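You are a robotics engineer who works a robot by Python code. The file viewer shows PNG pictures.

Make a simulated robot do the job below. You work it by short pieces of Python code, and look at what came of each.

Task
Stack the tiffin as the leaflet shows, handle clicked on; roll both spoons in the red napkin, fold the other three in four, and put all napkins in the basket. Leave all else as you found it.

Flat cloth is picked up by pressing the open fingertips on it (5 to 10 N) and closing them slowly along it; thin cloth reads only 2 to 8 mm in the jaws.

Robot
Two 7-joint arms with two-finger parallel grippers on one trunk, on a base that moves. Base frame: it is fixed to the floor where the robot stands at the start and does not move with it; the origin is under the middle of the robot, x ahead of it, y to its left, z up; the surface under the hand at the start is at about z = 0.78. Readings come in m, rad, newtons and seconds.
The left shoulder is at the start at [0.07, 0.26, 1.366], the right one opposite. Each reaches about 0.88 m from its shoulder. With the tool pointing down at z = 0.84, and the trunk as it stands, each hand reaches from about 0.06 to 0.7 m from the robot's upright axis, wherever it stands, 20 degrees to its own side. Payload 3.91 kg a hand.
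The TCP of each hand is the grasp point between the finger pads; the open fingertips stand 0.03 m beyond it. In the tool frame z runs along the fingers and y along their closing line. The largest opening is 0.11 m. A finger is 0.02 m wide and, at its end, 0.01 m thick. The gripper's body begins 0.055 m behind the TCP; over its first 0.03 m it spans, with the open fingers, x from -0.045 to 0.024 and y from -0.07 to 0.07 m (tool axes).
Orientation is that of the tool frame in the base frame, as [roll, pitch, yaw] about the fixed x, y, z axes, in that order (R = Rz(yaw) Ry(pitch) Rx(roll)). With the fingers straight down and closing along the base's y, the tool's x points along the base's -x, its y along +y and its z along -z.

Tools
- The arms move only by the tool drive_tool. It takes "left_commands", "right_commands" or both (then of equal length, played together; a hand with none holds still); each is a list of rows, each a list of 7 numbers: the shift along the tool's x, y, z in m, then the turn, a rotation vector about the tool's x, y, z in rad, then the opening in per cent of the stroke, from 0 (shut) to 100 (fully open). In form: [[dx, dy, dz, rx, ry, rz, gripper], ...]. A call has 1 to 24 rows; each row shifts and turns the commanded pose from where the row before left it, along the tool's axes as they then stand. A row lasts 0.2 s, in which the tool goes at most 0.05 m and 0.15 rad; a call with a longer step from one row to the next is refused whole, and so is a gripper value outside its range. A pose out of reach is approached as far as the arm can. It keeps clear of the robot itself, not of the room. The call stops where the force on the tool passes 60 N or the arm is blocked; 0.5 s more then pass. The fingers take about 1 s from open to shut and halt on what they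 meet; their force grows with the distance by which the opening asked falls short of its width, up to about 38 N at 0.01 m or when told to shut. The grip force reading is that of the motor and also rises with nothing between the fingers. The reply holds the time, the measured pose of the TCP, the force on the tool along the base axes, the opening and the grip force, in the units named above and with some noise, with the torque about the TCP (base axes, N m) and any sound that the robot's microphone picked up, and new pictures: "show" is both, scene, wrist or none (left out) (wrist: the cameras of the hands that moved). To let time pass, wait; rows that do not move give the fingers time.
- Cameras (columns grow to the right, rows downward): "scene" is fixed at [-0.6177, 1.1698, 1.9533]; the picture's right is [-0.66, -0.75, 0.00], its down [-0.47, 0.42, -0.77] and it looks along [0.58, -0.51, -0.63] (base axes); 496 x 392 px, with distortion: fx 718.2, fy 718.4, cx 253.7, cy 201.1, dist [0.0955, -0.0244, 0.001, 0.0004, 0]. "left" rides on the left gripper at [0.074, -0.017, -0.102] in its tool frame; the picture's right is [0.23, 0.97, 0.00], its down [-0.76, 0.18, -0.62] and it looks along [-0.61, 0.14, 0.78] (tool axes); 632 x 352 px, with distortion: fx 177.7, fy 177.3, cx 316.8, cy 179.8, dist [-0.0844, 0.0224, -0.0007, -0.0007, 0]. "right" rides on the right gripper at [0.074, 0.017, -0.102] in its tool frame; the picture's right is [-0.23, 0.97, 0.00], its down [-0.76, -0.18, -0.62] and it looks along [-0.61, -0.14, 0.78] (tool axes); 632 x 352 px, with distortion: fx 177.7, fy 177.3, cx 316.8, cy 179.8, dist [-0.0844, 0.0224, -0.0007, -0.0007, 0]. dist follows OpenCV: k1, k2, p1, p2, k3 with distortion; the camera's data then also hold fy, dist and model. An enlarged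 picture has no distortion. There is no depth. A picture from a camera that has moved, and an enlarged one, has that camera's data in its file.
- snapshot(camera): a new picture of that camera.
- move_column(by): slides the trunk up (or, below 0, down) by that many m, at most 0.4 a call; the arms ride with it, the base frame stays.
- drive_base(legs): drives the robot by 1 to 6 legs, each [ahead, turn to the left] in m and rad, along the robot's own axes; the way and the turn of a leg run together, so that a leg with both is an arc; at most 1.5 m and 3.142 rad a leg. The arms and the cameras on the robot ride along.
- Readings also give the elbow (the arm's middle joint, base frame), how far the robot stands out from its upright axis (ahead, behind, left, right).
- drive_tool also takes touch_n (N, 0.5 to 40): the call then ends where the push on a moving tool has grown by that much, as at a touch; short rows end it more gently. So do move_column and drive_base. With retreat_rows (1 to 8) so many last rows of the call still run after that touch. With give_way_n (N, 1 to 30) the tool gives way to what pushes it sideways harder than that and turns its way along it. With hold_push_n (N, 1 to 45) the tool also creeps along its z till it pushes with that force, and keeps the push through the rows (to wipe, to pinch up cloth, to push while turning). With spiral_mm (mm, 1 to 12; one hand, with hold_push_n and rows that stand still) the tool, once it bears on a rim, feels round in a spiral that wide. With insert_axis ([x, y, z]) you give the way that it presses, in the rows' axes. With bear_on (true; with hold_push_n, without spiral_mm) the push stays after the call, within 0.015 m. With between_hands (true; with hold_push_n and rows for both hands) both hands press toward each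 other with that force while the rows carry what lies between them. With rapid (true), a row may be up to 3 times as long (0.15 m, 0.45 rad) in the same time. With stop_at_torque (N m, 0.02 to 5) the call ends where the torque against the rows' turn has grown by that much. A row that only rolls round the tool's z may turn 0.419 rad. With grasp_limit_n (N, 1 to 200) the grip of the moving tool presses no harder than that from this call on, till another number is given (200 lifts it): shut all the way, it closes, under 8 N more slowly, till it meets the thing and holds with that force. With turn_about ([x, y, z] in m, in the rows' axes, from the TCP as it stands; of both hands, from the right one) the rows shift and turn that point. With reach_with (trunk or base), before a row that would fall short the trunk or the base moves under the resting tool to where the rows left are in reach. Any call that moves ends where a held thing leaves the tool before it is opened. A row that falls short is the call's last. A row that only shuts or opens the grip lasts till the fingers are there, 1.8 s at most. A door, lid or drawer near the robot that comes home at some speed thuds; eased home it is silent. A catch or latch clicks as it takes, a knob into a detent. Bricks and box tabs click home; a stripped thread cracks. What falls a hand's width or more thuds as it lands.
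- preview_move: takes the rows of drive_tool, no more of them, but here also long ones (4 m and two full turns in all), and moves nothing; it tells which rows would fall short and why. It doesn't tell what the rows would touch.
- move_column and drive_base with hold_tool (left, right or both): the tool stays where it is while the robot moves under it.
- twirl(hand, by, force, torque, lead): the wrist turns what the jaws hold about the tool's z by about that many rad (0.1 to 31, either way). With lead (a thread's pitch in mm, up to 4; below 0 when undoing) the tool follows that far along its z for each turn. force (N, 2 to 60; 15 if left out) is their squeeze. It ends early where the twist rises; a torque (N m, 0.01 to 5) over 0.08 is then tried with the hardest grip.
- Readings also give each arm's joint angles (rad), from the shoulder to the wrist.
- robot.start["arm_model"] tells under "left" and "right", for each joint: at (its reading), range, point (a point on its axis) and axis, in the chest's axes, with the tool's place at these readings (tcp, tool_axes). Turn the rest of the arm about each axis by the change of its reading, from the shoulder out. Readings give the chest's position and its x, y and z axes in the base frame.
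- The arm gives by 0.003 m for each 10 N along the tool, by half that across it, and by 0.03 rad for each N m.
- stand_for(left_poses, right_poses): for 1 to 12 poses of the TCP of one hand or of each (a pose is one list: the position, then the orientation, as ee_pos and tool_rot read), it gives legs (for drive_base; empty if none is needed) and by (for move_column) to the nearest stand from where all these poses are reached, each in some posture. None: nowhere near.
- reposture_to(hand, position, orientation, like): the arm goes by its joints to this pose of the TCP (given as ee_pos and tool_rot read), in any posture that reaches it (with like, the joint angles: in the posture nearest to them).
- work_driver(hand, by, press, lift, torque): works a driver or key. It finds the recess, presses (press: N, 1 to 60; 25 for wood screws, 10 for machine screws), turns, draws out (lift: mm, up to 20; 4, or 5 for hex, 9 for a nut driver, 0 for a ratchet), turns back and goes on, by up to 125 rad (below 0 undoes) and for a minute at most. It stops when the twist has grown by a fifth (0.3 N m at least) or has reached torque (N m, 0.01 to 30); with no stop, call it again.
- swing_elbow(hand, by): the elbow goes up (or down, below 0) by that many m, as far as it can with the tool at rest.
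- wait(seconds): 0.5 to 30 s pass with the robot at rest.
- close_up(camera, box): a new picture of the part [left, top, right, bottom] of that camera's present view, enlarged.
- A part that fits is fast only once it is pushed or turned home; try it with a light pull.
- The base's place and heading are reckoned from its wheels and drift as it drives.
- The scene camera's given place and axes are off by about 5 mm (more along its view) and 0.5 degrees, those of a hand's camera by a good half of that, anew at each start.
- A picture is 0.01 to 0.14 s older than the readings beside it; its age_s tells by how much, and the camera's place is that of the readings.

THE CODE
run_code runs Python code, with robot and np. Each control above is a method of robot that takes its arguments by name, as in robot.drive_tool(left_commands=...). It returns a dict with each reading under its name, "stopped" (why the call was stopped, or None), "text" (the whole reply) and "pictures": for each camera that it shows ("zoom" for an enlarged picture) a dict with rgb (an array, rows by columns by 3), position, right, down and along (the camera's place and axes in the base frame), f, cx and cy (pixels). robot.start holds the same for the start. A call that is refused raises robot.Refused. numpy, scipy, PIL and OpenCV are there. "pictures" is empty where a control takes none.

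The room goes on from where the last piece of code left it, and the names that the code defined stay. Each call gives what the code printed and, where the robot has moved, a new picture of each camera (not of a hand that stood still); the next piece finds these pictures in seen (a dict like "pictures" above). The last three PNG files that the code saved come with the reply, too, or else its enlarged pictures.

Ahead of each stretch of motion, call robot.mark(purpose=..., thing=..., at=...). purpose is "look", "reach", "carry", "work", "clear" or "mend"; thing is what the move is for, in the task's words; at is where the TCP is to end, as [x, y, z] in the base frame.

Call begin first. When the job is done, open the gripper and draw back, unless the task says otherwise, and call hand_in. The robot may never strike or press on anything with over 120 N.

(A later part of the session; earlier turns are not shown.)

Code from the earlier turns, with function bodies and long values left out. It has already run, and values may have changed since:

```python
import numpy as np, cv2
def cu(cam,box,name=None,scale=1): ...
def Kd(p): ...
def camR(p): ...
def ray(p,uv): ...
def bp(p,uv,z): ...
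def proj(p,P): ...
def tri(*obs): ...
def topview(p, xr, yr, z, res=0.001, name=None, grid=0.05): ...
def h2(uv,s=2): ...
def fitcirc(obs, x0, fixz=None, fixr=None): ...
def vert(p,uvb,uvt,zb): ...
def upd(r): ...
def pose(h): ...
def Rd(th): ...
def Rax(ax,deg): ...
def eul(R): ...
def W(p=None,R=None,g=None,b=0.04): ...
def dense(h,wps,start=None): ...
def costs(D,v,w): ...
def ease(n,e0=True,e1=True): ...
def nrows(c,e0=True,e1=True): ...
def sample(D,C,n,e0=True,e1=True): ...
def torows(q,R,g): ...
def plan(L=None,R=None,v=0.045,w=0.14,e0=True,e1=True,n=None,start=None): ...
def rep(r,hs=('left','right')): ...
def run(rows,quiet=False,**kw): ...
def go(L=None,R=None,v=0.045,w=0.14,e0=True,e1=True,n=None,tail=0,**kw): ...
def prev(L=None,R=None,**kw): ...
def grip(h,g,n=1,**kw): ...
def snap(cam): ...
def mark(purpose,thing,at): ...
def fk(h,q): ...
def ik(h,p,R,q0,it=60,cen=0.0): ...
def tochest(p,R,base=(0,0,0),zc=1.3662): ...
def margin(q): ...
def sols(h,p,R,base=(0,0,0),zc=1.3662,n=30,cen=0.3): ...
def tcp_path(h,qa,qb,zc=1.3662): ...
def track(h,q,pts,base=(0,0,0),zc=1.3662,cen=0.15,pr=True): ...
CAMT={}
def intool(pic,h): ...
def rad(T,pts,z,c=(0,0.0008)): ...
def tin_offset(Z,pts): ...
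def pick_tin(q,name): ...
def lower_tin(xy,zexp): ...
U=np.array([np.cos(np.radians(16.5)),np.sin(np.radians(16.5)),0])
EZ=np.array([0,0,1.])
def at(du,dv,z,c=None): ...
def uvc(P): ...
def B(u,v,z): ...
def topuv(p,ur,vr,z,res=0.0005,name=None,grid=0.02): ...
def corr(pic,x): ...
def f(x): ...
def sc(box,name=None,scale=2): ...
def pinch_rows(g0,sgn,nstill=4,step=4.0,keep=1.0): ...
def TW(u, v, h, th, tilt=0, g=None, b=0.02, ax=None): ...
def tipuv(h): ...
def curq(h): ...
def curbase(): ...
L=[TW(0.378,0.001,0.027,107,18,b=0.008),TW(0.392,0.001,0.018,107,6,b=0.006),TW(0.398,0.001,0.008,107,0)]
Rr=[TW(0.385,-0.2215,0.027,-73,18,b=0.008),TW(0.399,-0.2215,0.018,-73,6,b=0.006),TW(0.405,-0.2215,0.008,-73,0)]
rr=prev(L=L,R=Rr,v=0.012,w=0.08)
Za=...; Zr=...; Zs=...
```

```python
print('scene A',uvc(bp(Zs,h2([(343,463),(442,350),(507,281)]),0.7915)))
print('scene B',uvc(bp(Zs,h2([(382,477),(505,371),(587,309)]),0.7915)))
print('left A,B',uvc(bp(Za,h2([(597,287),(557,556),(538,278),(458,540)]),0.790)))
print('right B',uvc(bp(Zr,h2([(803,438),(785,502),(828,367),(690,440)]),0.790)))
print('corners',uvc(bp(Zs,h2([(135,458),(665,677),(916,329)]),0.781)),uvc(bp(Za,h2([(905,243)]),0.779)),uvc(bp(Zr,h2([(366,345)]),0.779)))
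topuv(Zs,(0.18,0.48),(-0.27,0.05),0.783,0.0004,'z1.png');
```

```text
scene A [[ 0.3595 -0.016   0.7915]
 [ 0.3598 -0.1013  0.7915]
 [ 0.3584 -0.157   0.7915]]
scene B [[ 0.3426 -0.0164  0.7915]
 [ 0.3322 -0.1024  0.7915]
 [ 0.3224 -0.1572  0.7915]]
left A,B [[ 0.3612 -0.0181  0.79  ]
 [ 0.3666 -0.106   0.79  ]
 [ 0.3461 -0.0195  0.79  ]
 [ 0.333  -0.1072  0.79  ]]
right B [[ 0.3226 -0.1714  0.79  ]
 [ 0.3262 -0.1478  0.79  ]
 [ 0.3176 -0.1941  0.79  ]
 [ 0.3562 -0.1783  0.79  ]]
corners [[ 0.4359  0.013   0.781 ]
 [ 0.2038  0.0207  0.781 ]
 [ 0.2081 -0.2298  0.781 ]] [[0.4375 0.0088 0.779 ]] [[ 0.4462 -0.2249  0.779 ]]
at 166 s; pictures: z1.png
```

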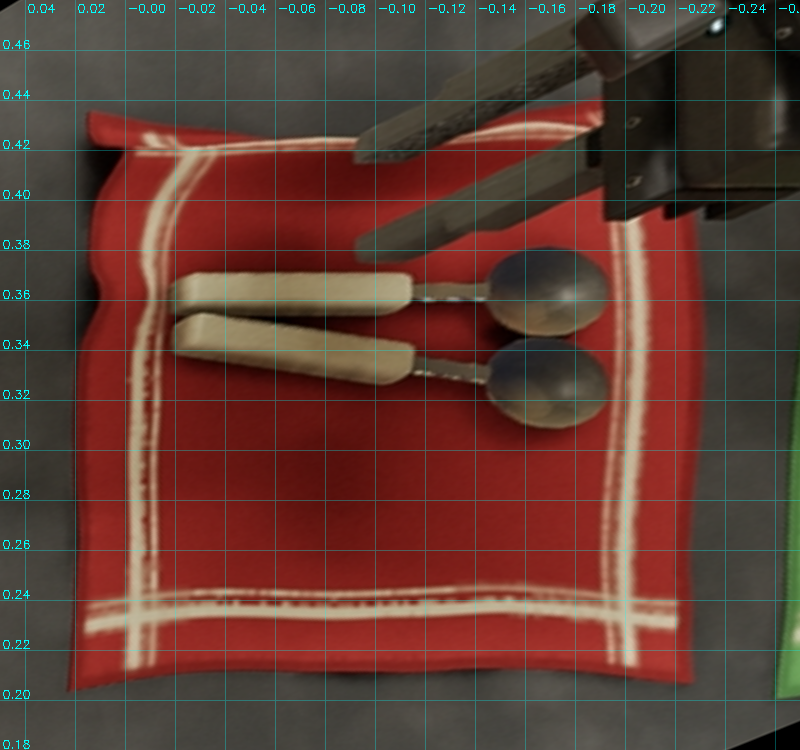

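```python
mark('mend','right spoon',B(0.329,-0.126,0.812))
L=[TW(0.335,-0.12,0.045,99,0,g=20,b=0.015),TW(0.329,-0.126,0.024,97.8,0,g=20)]
Rr=[TW(0.41,-0.29,0.09,-73,0,g=47)]
r=go(L=L,R=Rr,v=0.025)
Za=cu('left',[250,60,400,215],'z2.png',2)
Zs=sc([285,150,385,225],'z1.png')
```

```text
t 168.2 stopped: None
  left [ 0.3514 -0.0279  0.8341] th 97.9 zax [ 0.  0. -1.] F [-0.1, 0.3, 0.4] M [-0.05, -0.02, 0.0] w 0.0216 gf 0.1 q [1.199, -0.175, -2.131, 1.494, -1.054, -0.328, 1.824] el [0.407, 0.169, 1.216]
  right [ 0.4755 -0.1614  0.8997] th -73.0 zax [-0.001  0.002 -1.   ] F [0.1, 0.0, -0.2] M [0.0, 0.02, -0.01] w 0.05 gf 0.0 q [1.243, 0.382, -1.775, 1.6, -1.248, -0.311, 0.901] el [0.411, -0.373, 1.243]
  TEXT: left joints allow a turn about the tool's z of: [5.061, -1.396] | right joints allow a turn about the tool's z of: [2.094, -4.189]
at 168 s; pictures: scene, right, left, z2.png, z1.png
```

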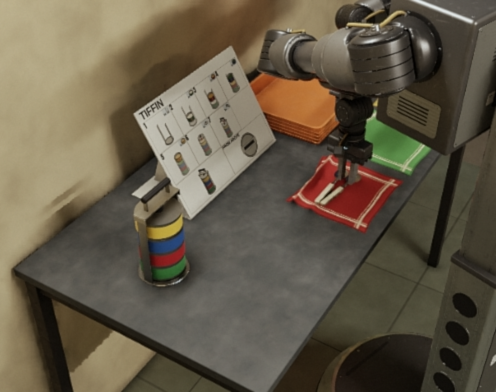

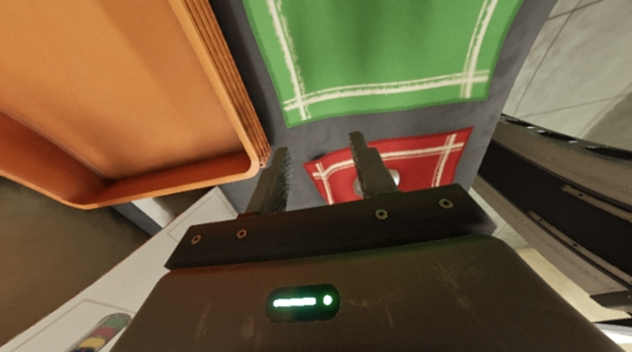

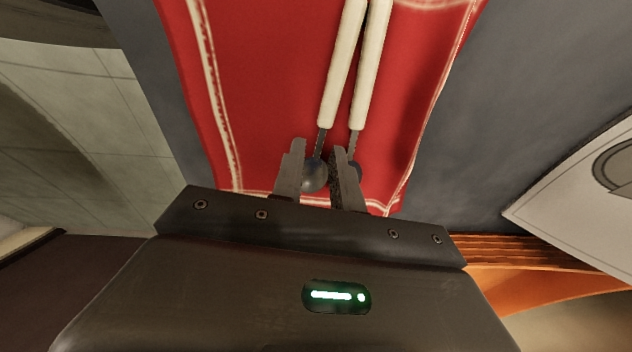

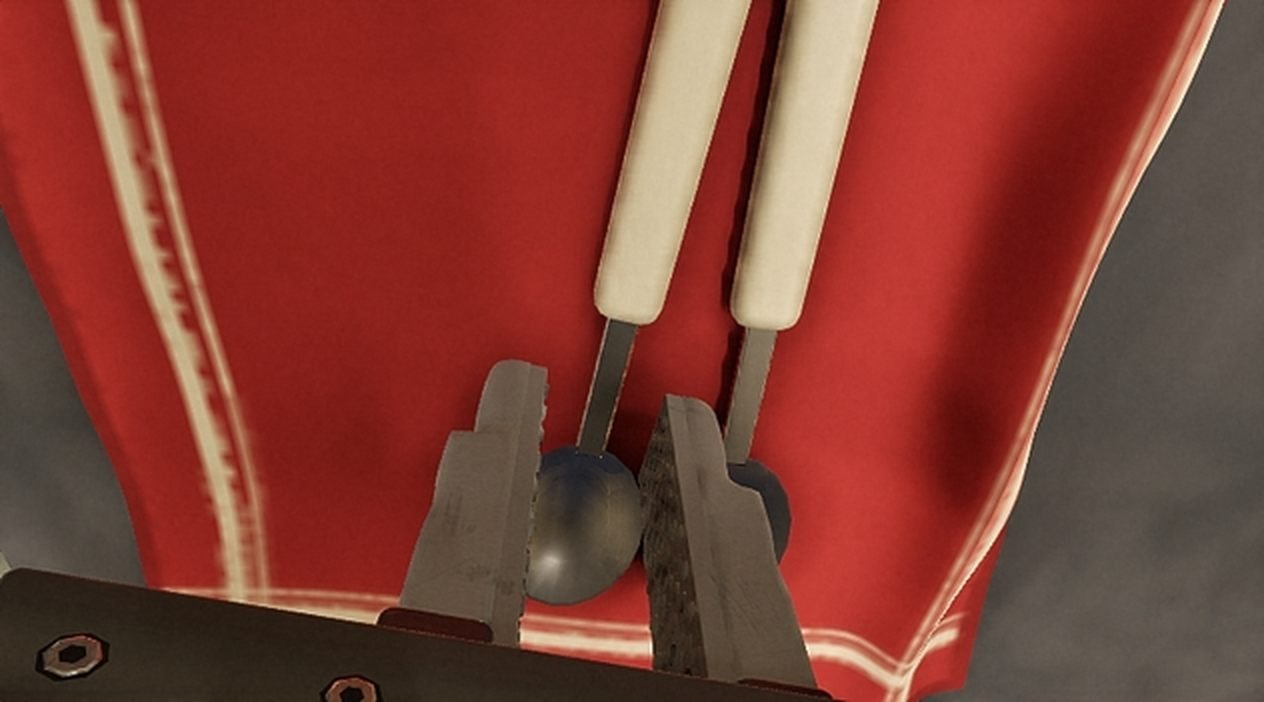

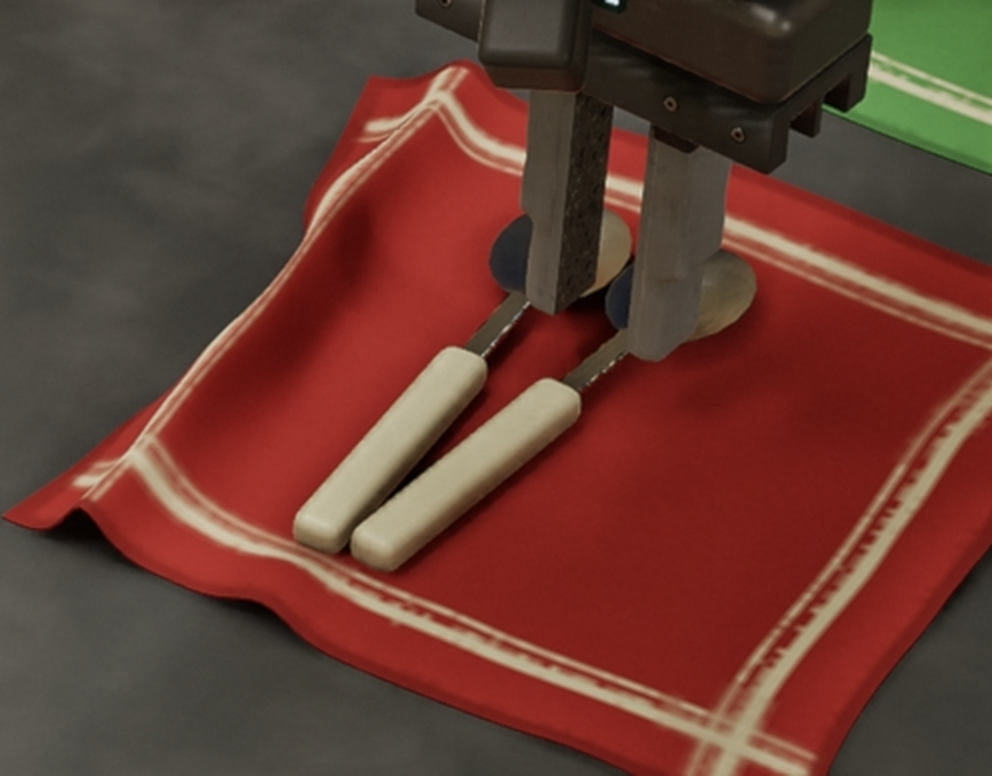

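```python
T=intool(Za,'left'); p,R=pose('left')
NB=bp(T,h2([(624,322),(592,455)]),0.047); NA=bp(T,h2([(761,330),(738,462)]),0.047); print(NB,NA)
HB=bp(T,h2([(705,5),(630,305)]),0.044); HA=bp(T,h2([(833,5),(765,310)]),0.044); print(HB,HA)
aB=np.degrees(np.arctan2(*(HB[0]-HB[1])[[1,0]])); aA=np.degrees(np.arctan2(*(HA[0]-HA[1])[[1,0]])); print(aB,aA)
gB=p+R@np.array([NB.mean(0)[0]-0.001,NB.mean(0)[1]-0.0005,0]); gA=p+R@np.array([NA.mean(0)[0]-0.001,NA.mean(0)[1]-0.0005,0]); print(uvc(gB),uvc(gA))
thB=97.9-aB; thA=97.9-aA; print(thB,thA)
r=go(L=[W([gB[0],gB[1],0.8135],Rd(thB))],v=0.012,touch_n=3)
r=grip('left',0,grasp_limit_n=15)
Zs=sc([285,150,385,225],'z1.png')
```

```text
[[ 0.0167  0.0026  0.047 ]
 [-0.015   0.0034  0.047 ]] [[ 0.0214  0.03    0.047 ]
 [-0.0092  0.0361  0.047 ]]
[[0.0701 0.0016 0.044 ]
 [0.0215 0.0025 0.044 ]] [[0.0747 0.021  0.044 ]
 [0.0265 0.0283 0.044 ]]
-1.03678284901582 -8.688786830760513
[[ 0.3315 -0.1271  0.8341]] [[ 0.362  -0.1264  0.8341]]
98.93678284901583 106.58878683076051
t 169.4 stopped: None
  left [ 0.3539 -0.0273  0.8136] th 98.9 zax [-0.002  0.002 -1.   ] F [-0.2, 0.4, 0.1] M [-0.06, -0.03, 0.0] w 0.0216 gf 0.3 q [1.131, -0.161, -2.101, 1.41, -1.058, -0.356, 1.751] el [0.397, 0.173, 1.194]
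  TEXT: left joints allow a turn about the tool's z of: [5.061, -1.571]
t 171.2 stopped: None
  left [ 0.3541 -0.0272  0.8131] th 98.9 zax [-0.004  0.001 -1.   ] F [-0.2, 0.3, 0.6] M [-0.06, -0.04, -0.01] w 0.0061 gf 16.8 q [1.129, -0.161, -2.101, 1.408, -1.056, -0.356, 1.749] el [0.397, 0.173, 1.194]
  TEXT: left joints allow a turn about the tool's z of: [5.061, -1.571]
at 171 s; pictures: scene, left, z1.png
```

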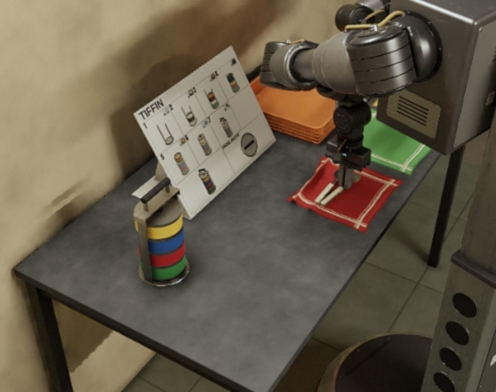

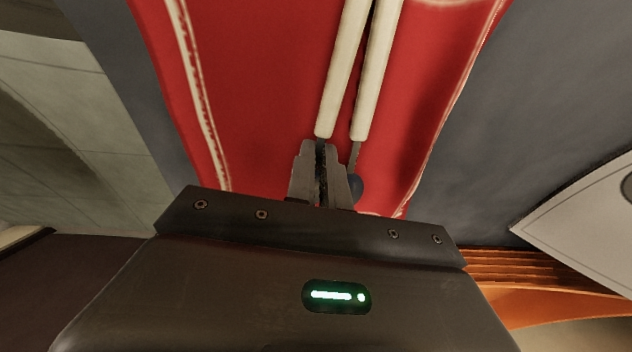

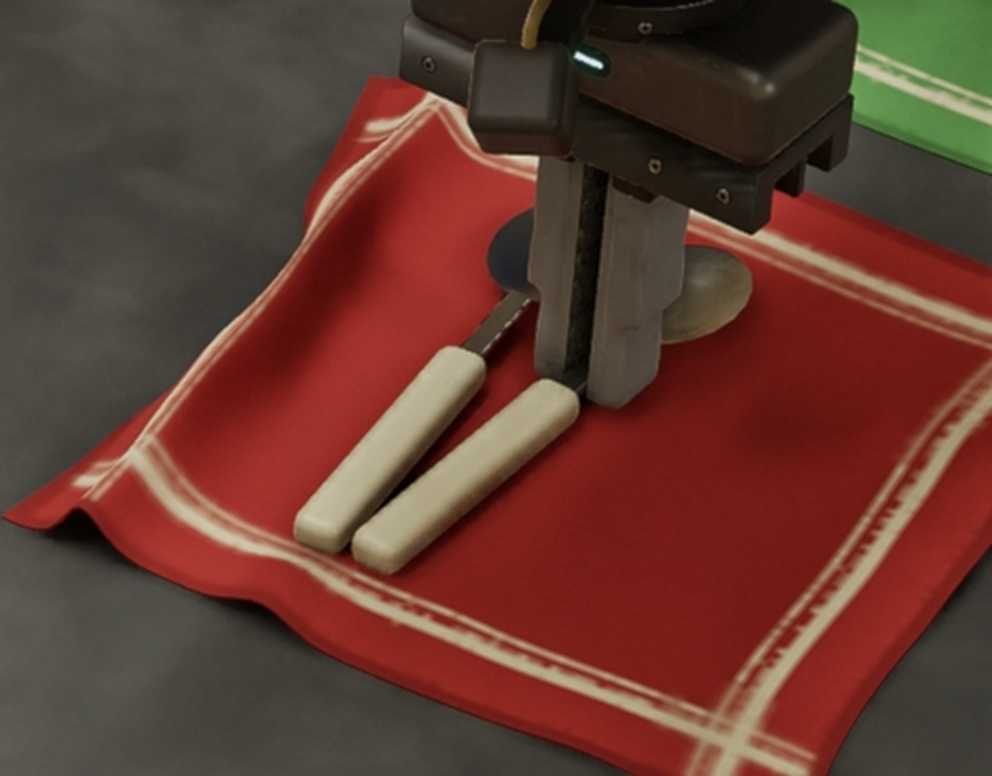

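```python
p,R=pose('left')
tg=gA-0.012*U; tg[2]=0
mark('mend','right spoon',[tg[0],tg[1],0.821])
r=go(L=[W(p+EZ*0.018,b=0.008),W(tg+EZ*0.831,Rd(115),b=0.006),W(tg+EZ*0.826)],v=0.012,w=0.1,quiet=True)
Zs=sc([285,150,385,225],'z1.png')
r=go(L=[W(tg+EZ*0.8195)],v=0.003,touch_n=1.5,e0=False,e1=False)
Zs=sc([285,150,385,225],'z2.png')
Za=cu('left',[250,20,400,215],'z3.png',2)
```

```text
t 174.2 stopped: stopped in row 3 (left hand): the force on the tool changed by as much as was asked; the commanded pose now lies on the row's line, as far along as the tool got
  left [ 0.3713 -0.0214  0.8213] th 114.9 zax [ 0.002  0.005 -1.   ] F [-0.1, 0.2, 0.9] M [-0.07, -0.04, -0.01] w 0.0061 gf 16.4 q [1.119, -0.12, -2.019, 1.393, -1.114, -0.375, 1.963] el [0.399, 0.187, 1.191]
  TEXT: left joints allow a turn about the tool's z of: [5.236, -1.222] | stopped in row 3 (left hand): the force on the tool changed by as much as was asked; the commanded pose now lies on the row's line, as far along as the tool got
at 174 s; pictures: scene, left, z1.png, z2.png, z3.png
```

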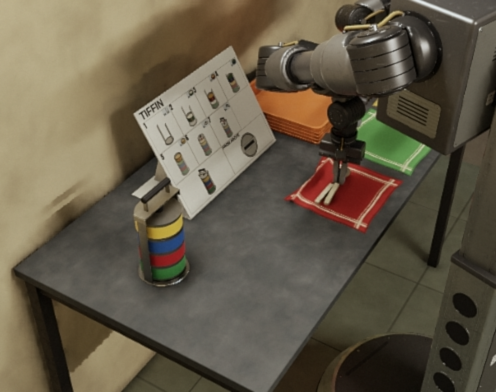

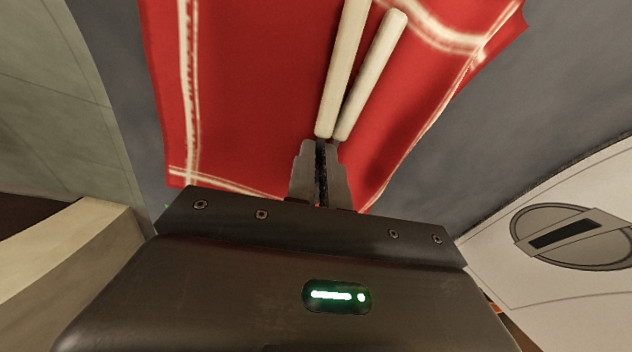

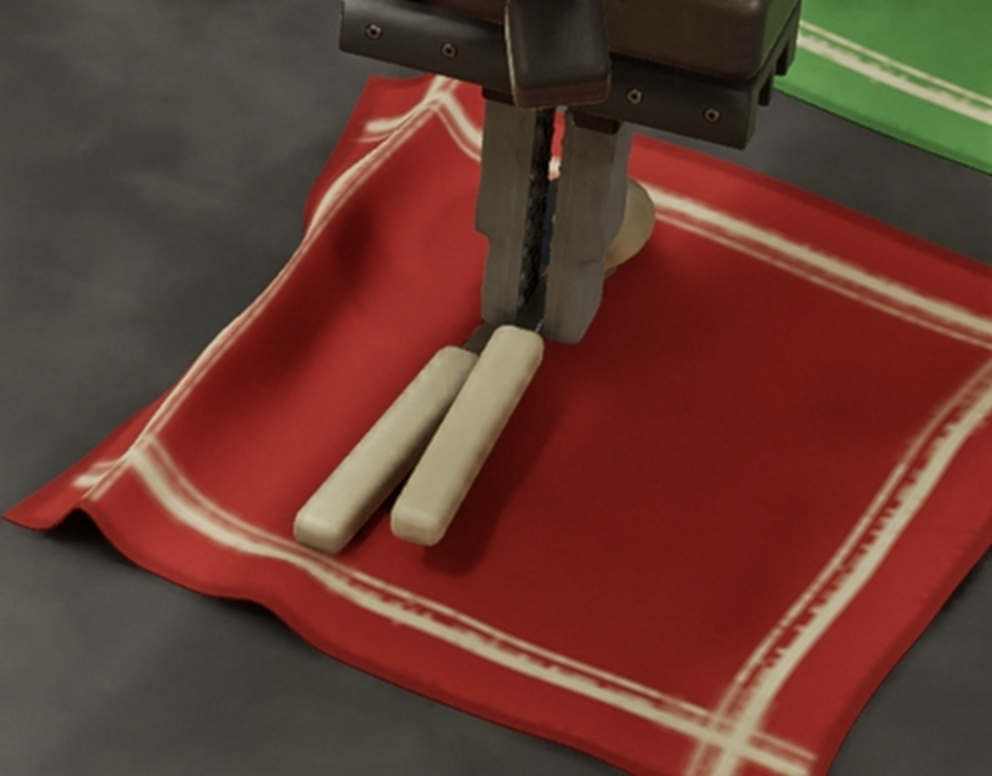

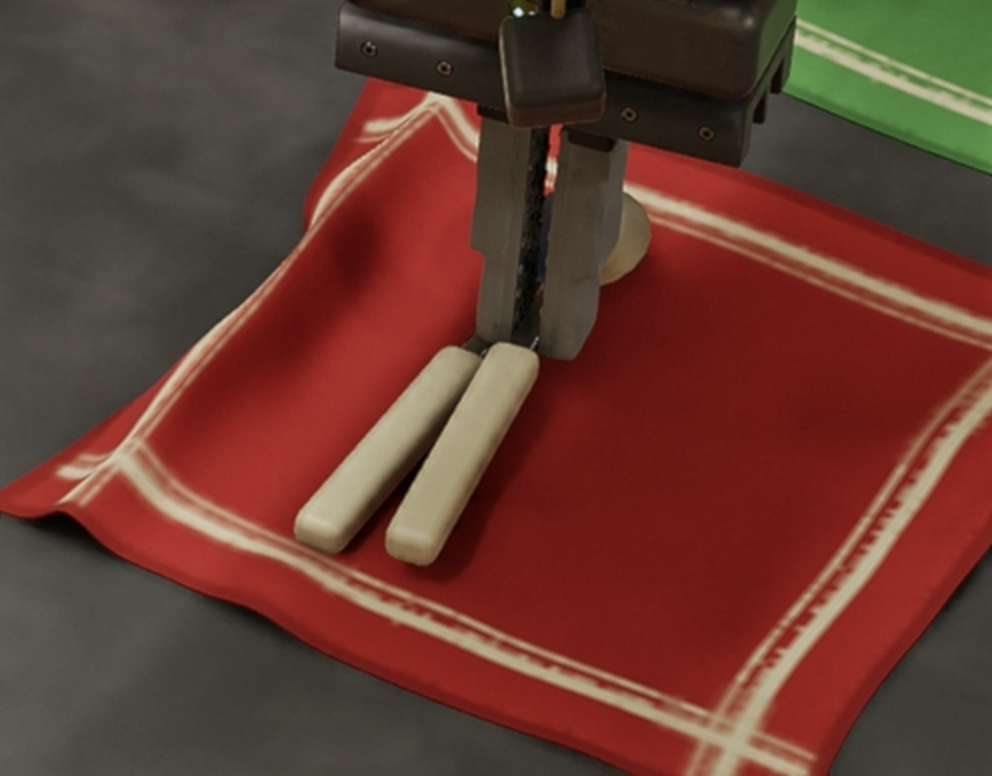

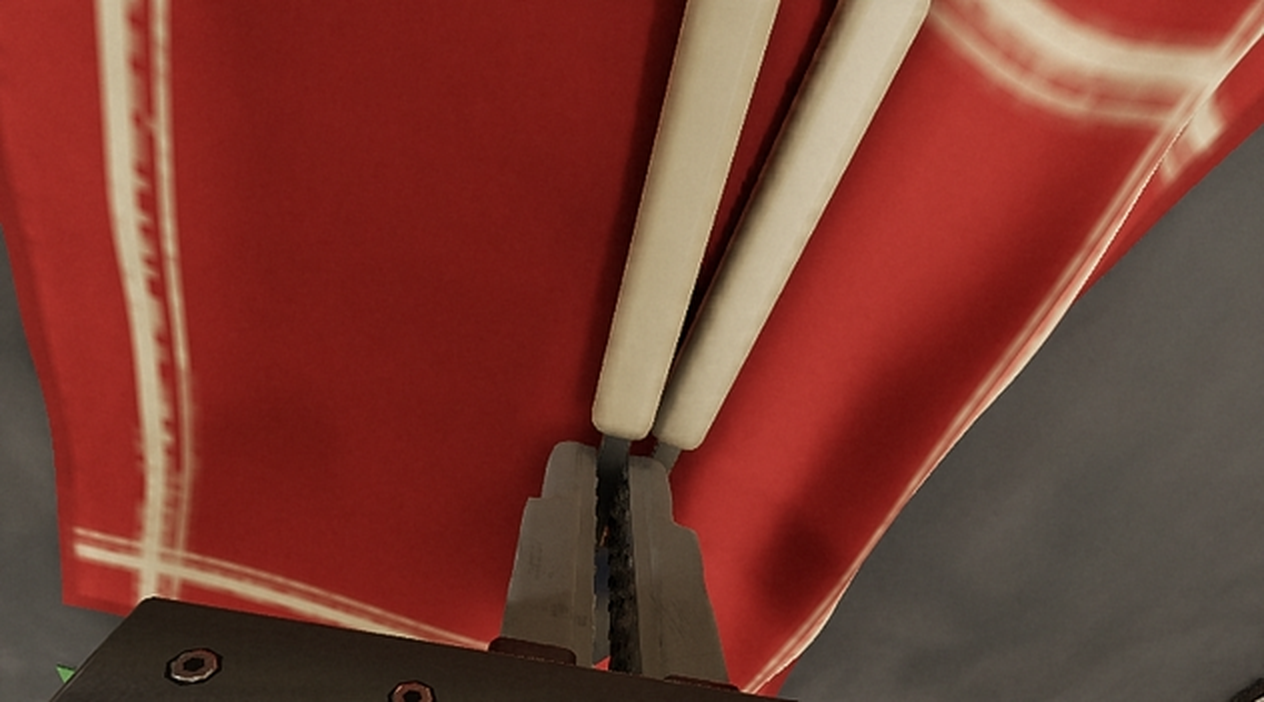

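```python
r=run({'left':[[0,0,-0.0008,0,0,0,13]]},quiet=True,grasp_limit_n=200)
p,R=pose('left')
mark('reach','red napkin',B(0.418,-0.11,0.812))
L=[W(p+EZ*0.03,b=0.015),TW(0.416,0.0,0.045,107,0,g=44,b=0.015),TW(0.416,0.0,0.03,107,0,g=44)]
Rr=[TW(0.42,-0.26,0.07,-73,0,g=44,b=0.02),TW(0.423,-0.217,0.045,-73,0,g=44,b=0.01),TW(0.423,-0.217,0.03,-73,0,g=44)]
r=go(L=L,R=Rr,v=0.03)
Zs=sc([265,135,415,245],'z1.png')
Za=cu('left',[200,40,440,215],'z2.png',2)
Zr=cu('right',[200,40,440,215],'z3.png',2)
```

```text
t 177.0 stopped: None
  left [0.3986 0.1182 0.8392] th 107.3 zax [ 0.001 -0.004 -1.   ] F [-0.1, 0.3, 0.4] M [-0.03, -0.02, -0.01] w 0.0482 gf 0.1 q [1.21, 0.244, -2.044, 1.684, -1.042, -0.41, 1.714] el [0.415, 0.325, 1.22]
  right [ 0.4678 -0.0878  0.8401] th -73.0 zax [-0.002  0.001 -1.   ] F [0.0, -0.1, -0.2] M [0.01, 0.01, 0.0] w 0.05 gf 0.0 q [1.134, 0.173, -1.806, 1.356, -1.171, -0.353, 0.864] el [0.409, -0.296, 1.198]
  TEXT: left joints allow a turn about the tool's z of: [4.887, -1.396] | right joints allow a turn about the tool's z of: [2.269, -4.189]
at 177 s; pictures: scene, right, left, z1.png, z2.png, z3.png
```

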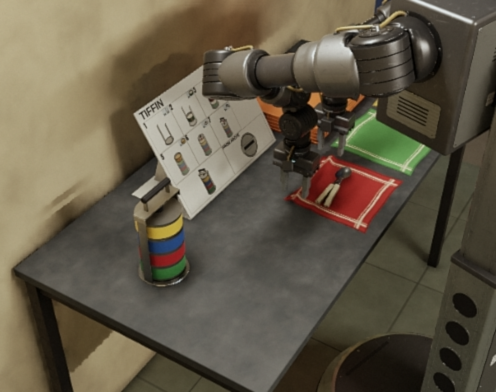

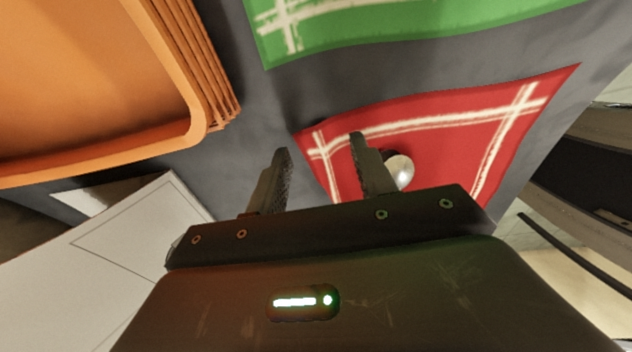

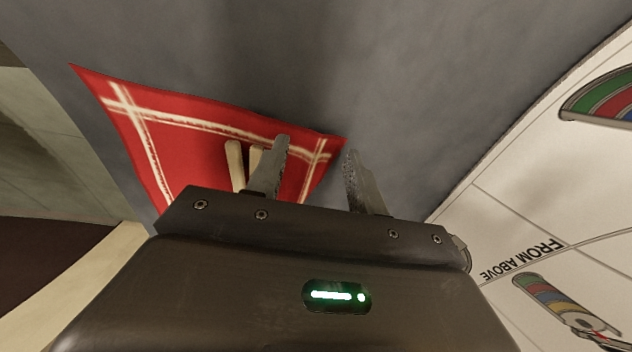

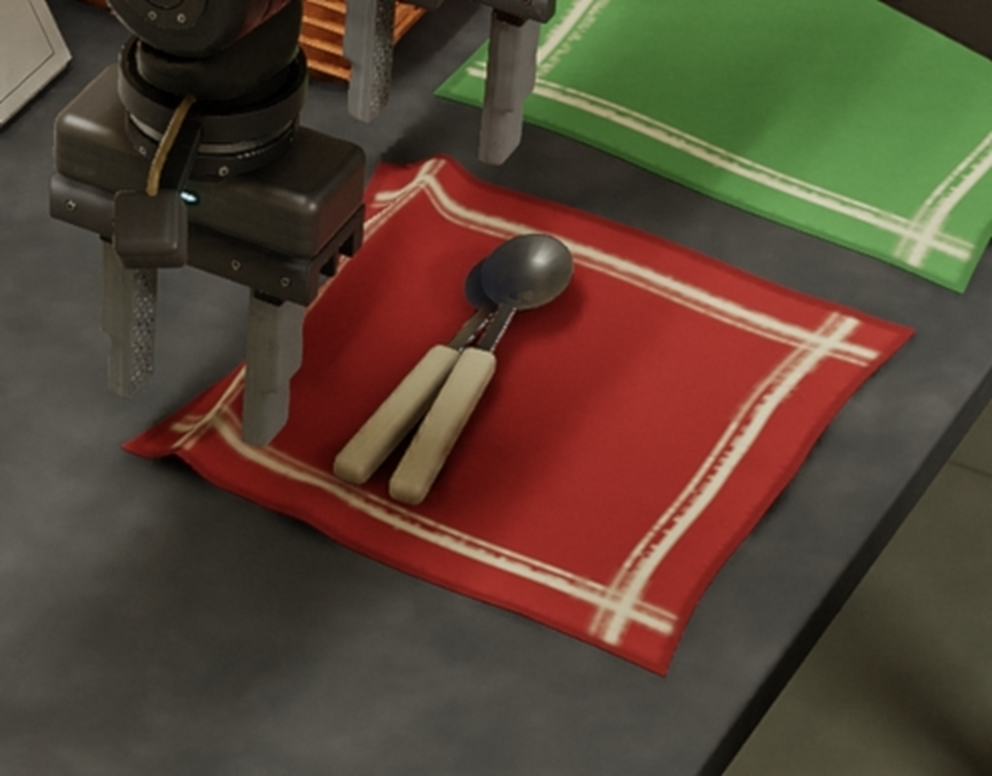

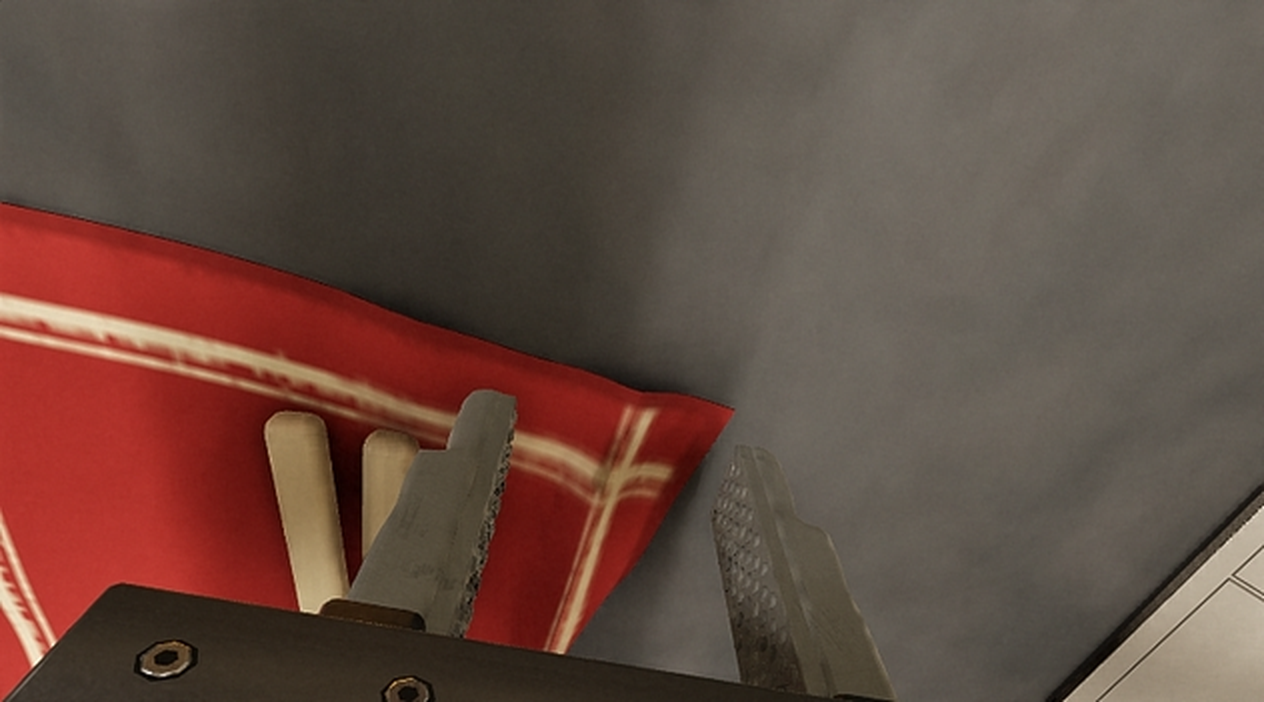

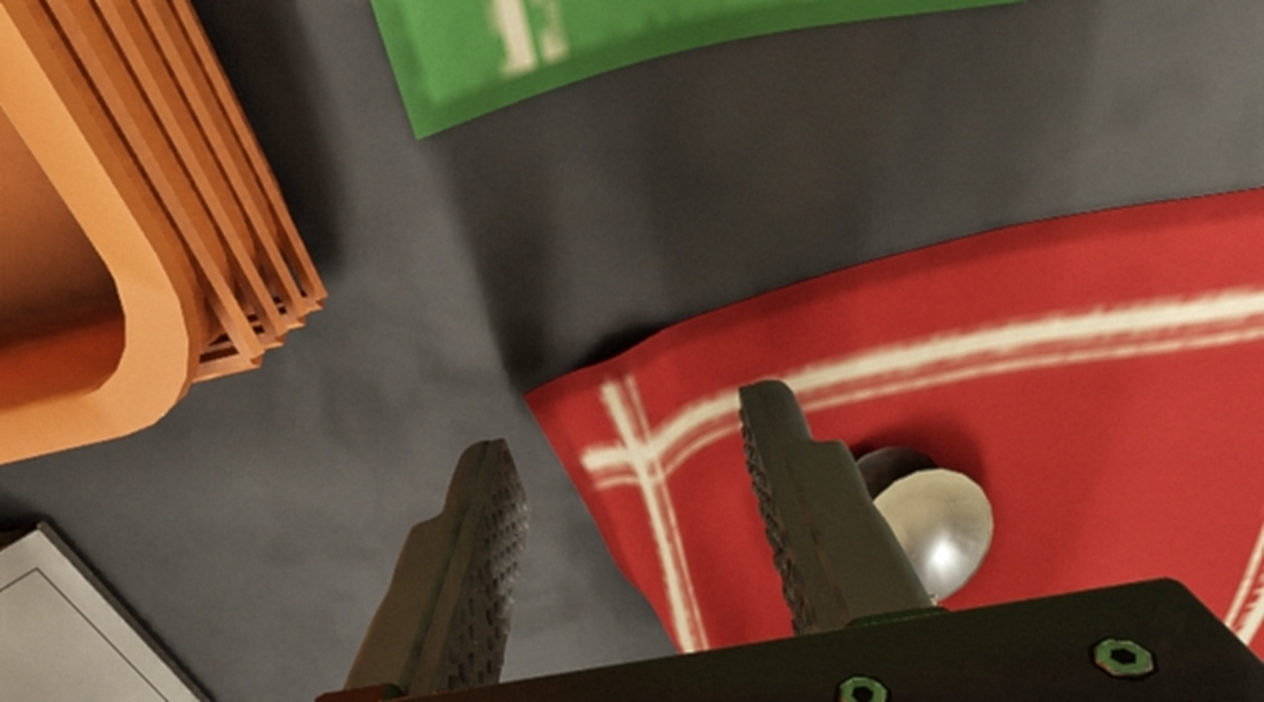

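```python
Tl=intool(Za,'left'); Tr=intool(Zr,'right'); pl,Rl=pose('left'); pr,Rr_=pose('right')
El=bp(Tl,h2([(735,408),(690,478),(520,352)]),0.0595); Er=bp(Tr,h2([(525,396),(570,470),(750,298)]),0.060); print(El,Er)
BIAS={'left':np.array([0.0015,0.0003,0]),'right':np.array([0.002,0.0027,0])}
def hw(h,Z,pts,zw=0.781):
    p,R=pose(h); T=intool(Z,h); v=ray(T,h2(pts))@R.T; o=p+R@(CAMT[h][0]-BIAS[h]); t=(zw-o[2])/v[:,2]
    return uvc(o+v*t[:,None])
cl=hw('left',Za,[(735,408),(690,478),(520,352)]); cr=hw('right',Zr,[(525,396),(570,470),(750,298)]); print(cl,cr)
```

```text
[[ 0.0074  0.0299  0.0595]
 [-0.0155  0.0247  0.0595]
 [ 0.0094 -0.0267  0.0595]] [[ 0.0087 -0.0236  0.06  ]
 [-0.0151 -0.0182  0.06  ]
 [ 0.0202  0.0357  0.06  ]]
[[ 0.4449  0.0068  0.781 ]
 [ 0.4401 -0.016   0.781 ]
 [ 0.3887  0.0079  0.781 ]] [[ 0.4496 -0.2238  0.781 ]
 [ 0.444  -0.2002  0.781 ]
 [ 0.3908 -0.2357  0.781 ]]
at 177 s; pictures: none, as the robot has not moved
```

```python
r=go(L=[TW(0.4225,-0.002,0.018,107,0,g=35,b=0.005),TW(0.4225,-0.002,0.0024,107,0)],R=[TW(0.4265,-0.2155,0.018,-73,0,g=35,b=0.005),TW(0.4265,-0.2155,0.0024,-73,0)],v=0.015,quiet=True)
mark('work','red napkin',B(0.35,-0.11,0.83))
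r=run({'left':pinch_rows(35,-1,nstill=3,step=5),'right':pinch_rows(35,1,nstill=3,step=5)},hold_push_n=6)
print(tipuv('left'),tipuv('right'))
Zs=sc([275,135,375,215],'z1.png')
Za=cu('left',[230,60,410,215],'z2.png',2)
Zr=cu('right',[230,60,410,215],'z3.png',2)
```

```text
t 180.7 stopped: None
  left [0.388  0.1126 0.8113] th 106.9 zax [ 0.005 -0.004 -1.   ] F [1.3, 0.3, 6.1] M [-0.02, -0.02, -0.01] w 0.0022 gf 36.2 q [1.154, 0.218, -2.075, 1.62, -0.984, -0.436, 1.67] el [0.407, 0.315, 1.2]
  right [ 0.4525 -0.0904  0.8112] th -73.0 zax [ 0.009  0.001 -1.   ] F [1.1, 0.3, 7.3] M [-0.01, 0.03, -0.01] w 0.0022 gf 38.1 q [1.075, 0.176, -1.829, 1.333, -1.11, -0.401, 0.831] el [0.398, -0.297, 1.179]
  TEXT: left joints allow a turn about the tool's z of: [4.887, -1.571] | right joints allow a turn about the tool's z of: [2.443, -4.189]
[ 0.4041 -0.0024  0.0013] [ 0.4084 -0.2153  0.0012]
at 181 s; pictures: scene, right, left, z1.png, z2.png, z3.png
```

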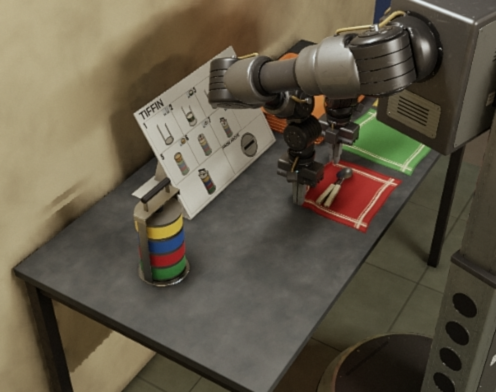

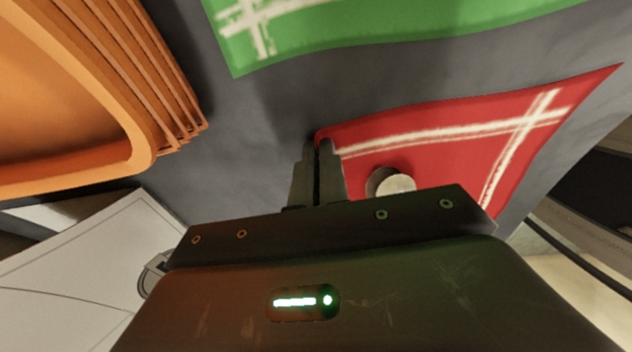

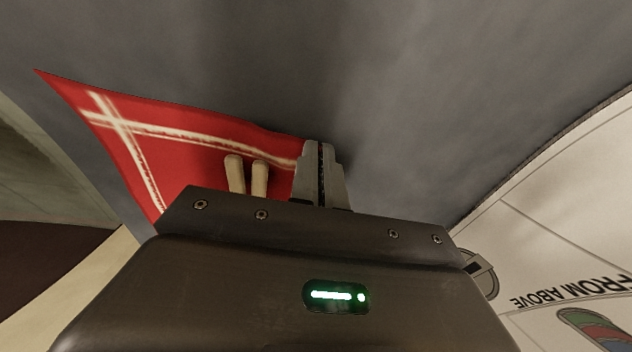

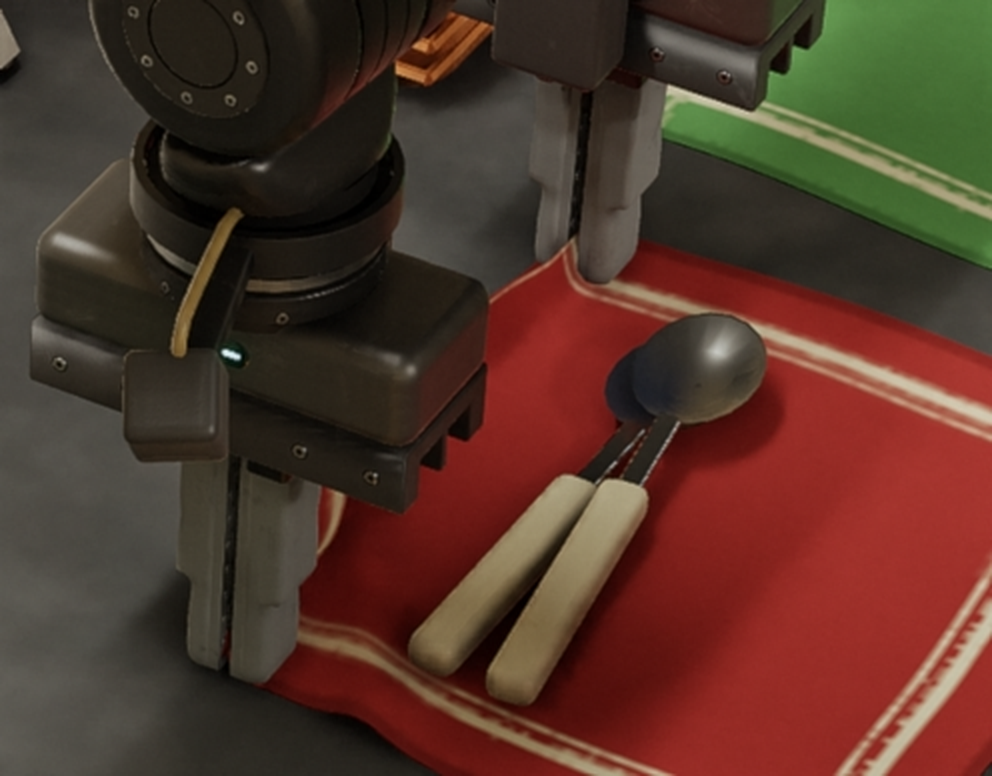

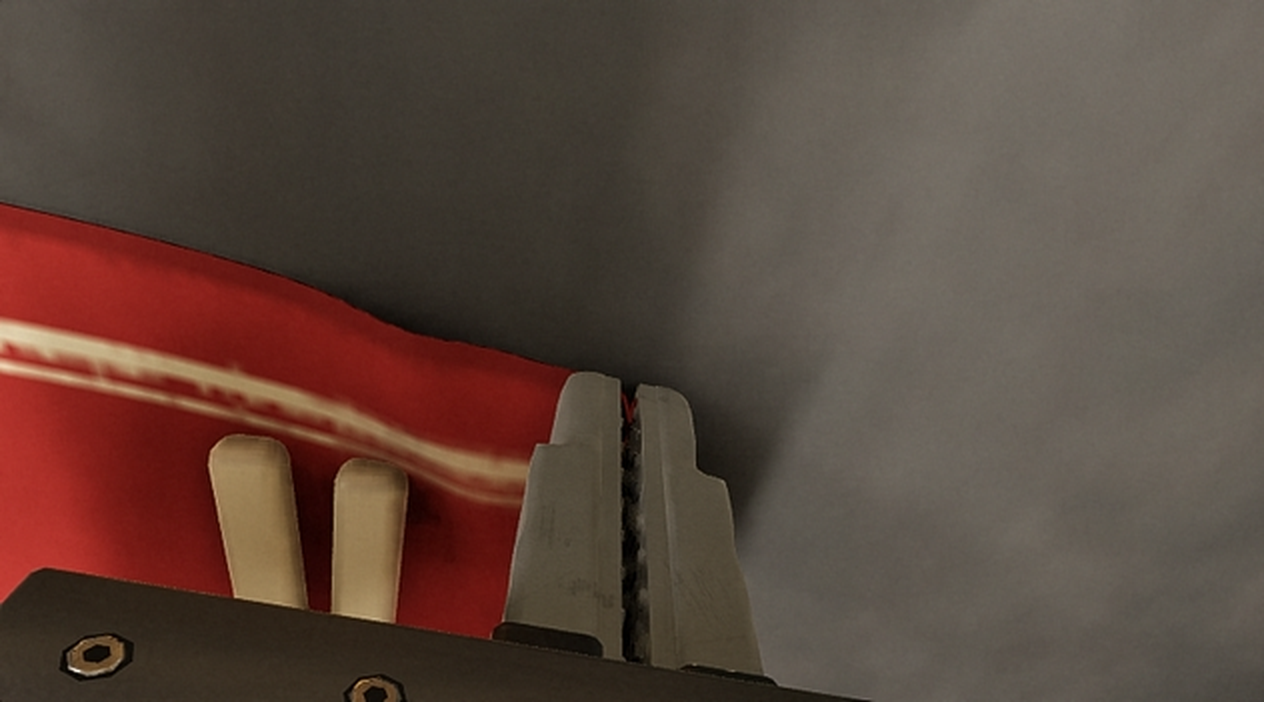

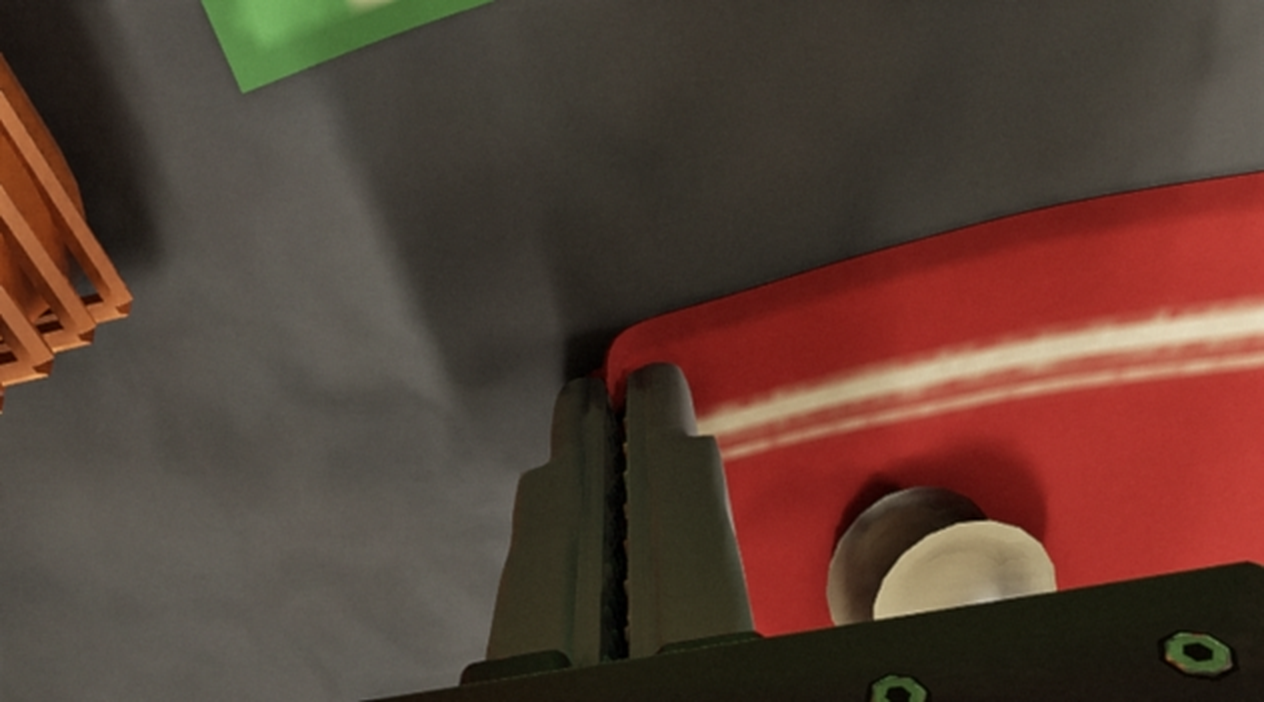

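```python
L=[TW(0.397,-0.002,0.016,107,5,b=0.008),TW(0.374,-0.002,0.030,107,17,b=0.01),TW(0.343,-0.002,0.021,107,27)]
Rr=[TW(0.401,-0.2155,0.017,-73,6,b=0.008),TW(0.379,-0.2155,0.033,-73,20,b=0.01),TW(0.349,-0.2155,0.026,-73,33)]
rr=prev(L=L,R=Rr,v=0.012,w=0.08)
if 'fall short' not in rr['text']:
    r=go(L=L,R=Rr,v=0.012,w=0.08)
    print(tipuv('left'),tipuv('right'))
    Zs=sc([280,140,380,220],'z1.png')
    Za=cu('left',[200,60,440,215],'z2.png',2)
    Zr=cu('right',[200,60,440,215],'z3.png',2)
```

```text
10 rows; every row is in reach
t 183.3 stopped: None
  left [0.3165 0.0929 0.8262] th 106.9 zax [ 0.43   0.131 -0.894] F [0.2, 0.4, 0.2] M [-0.06, 0.05, -0.02] w 0.0022 gf 35.8 q [1.107, -0.223, -2.435, 1.827, -1.457, -0.894, 2.71] el [0.385, 0.157, 1.181]
  right [ 0.3796 -0.1129  0.8281] th -73.0 zax [ 0.517  0.152 -0.843] F [0.5, -0.2, -0.4] M [0.01, 0.06, 0.0] w 0.0022 gf 38.1 q [1.045, 0.379, -2.251, 1.922, -0.199, -1.197, 0.579] el [0.372, -0.378, 1.168]
  TEXT: left joints allow a turn about the tool's z of: [5.76, -0.175] | right joints allow a turn about the tool's z of: [4.887, -4.189]
[ 0.3433 -0.0007  0.0194] [ 0.3481 -0.2161  0.0228]
at 183 s; pictures: scene, right, left, z1.png, z2.png, z3.png
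```

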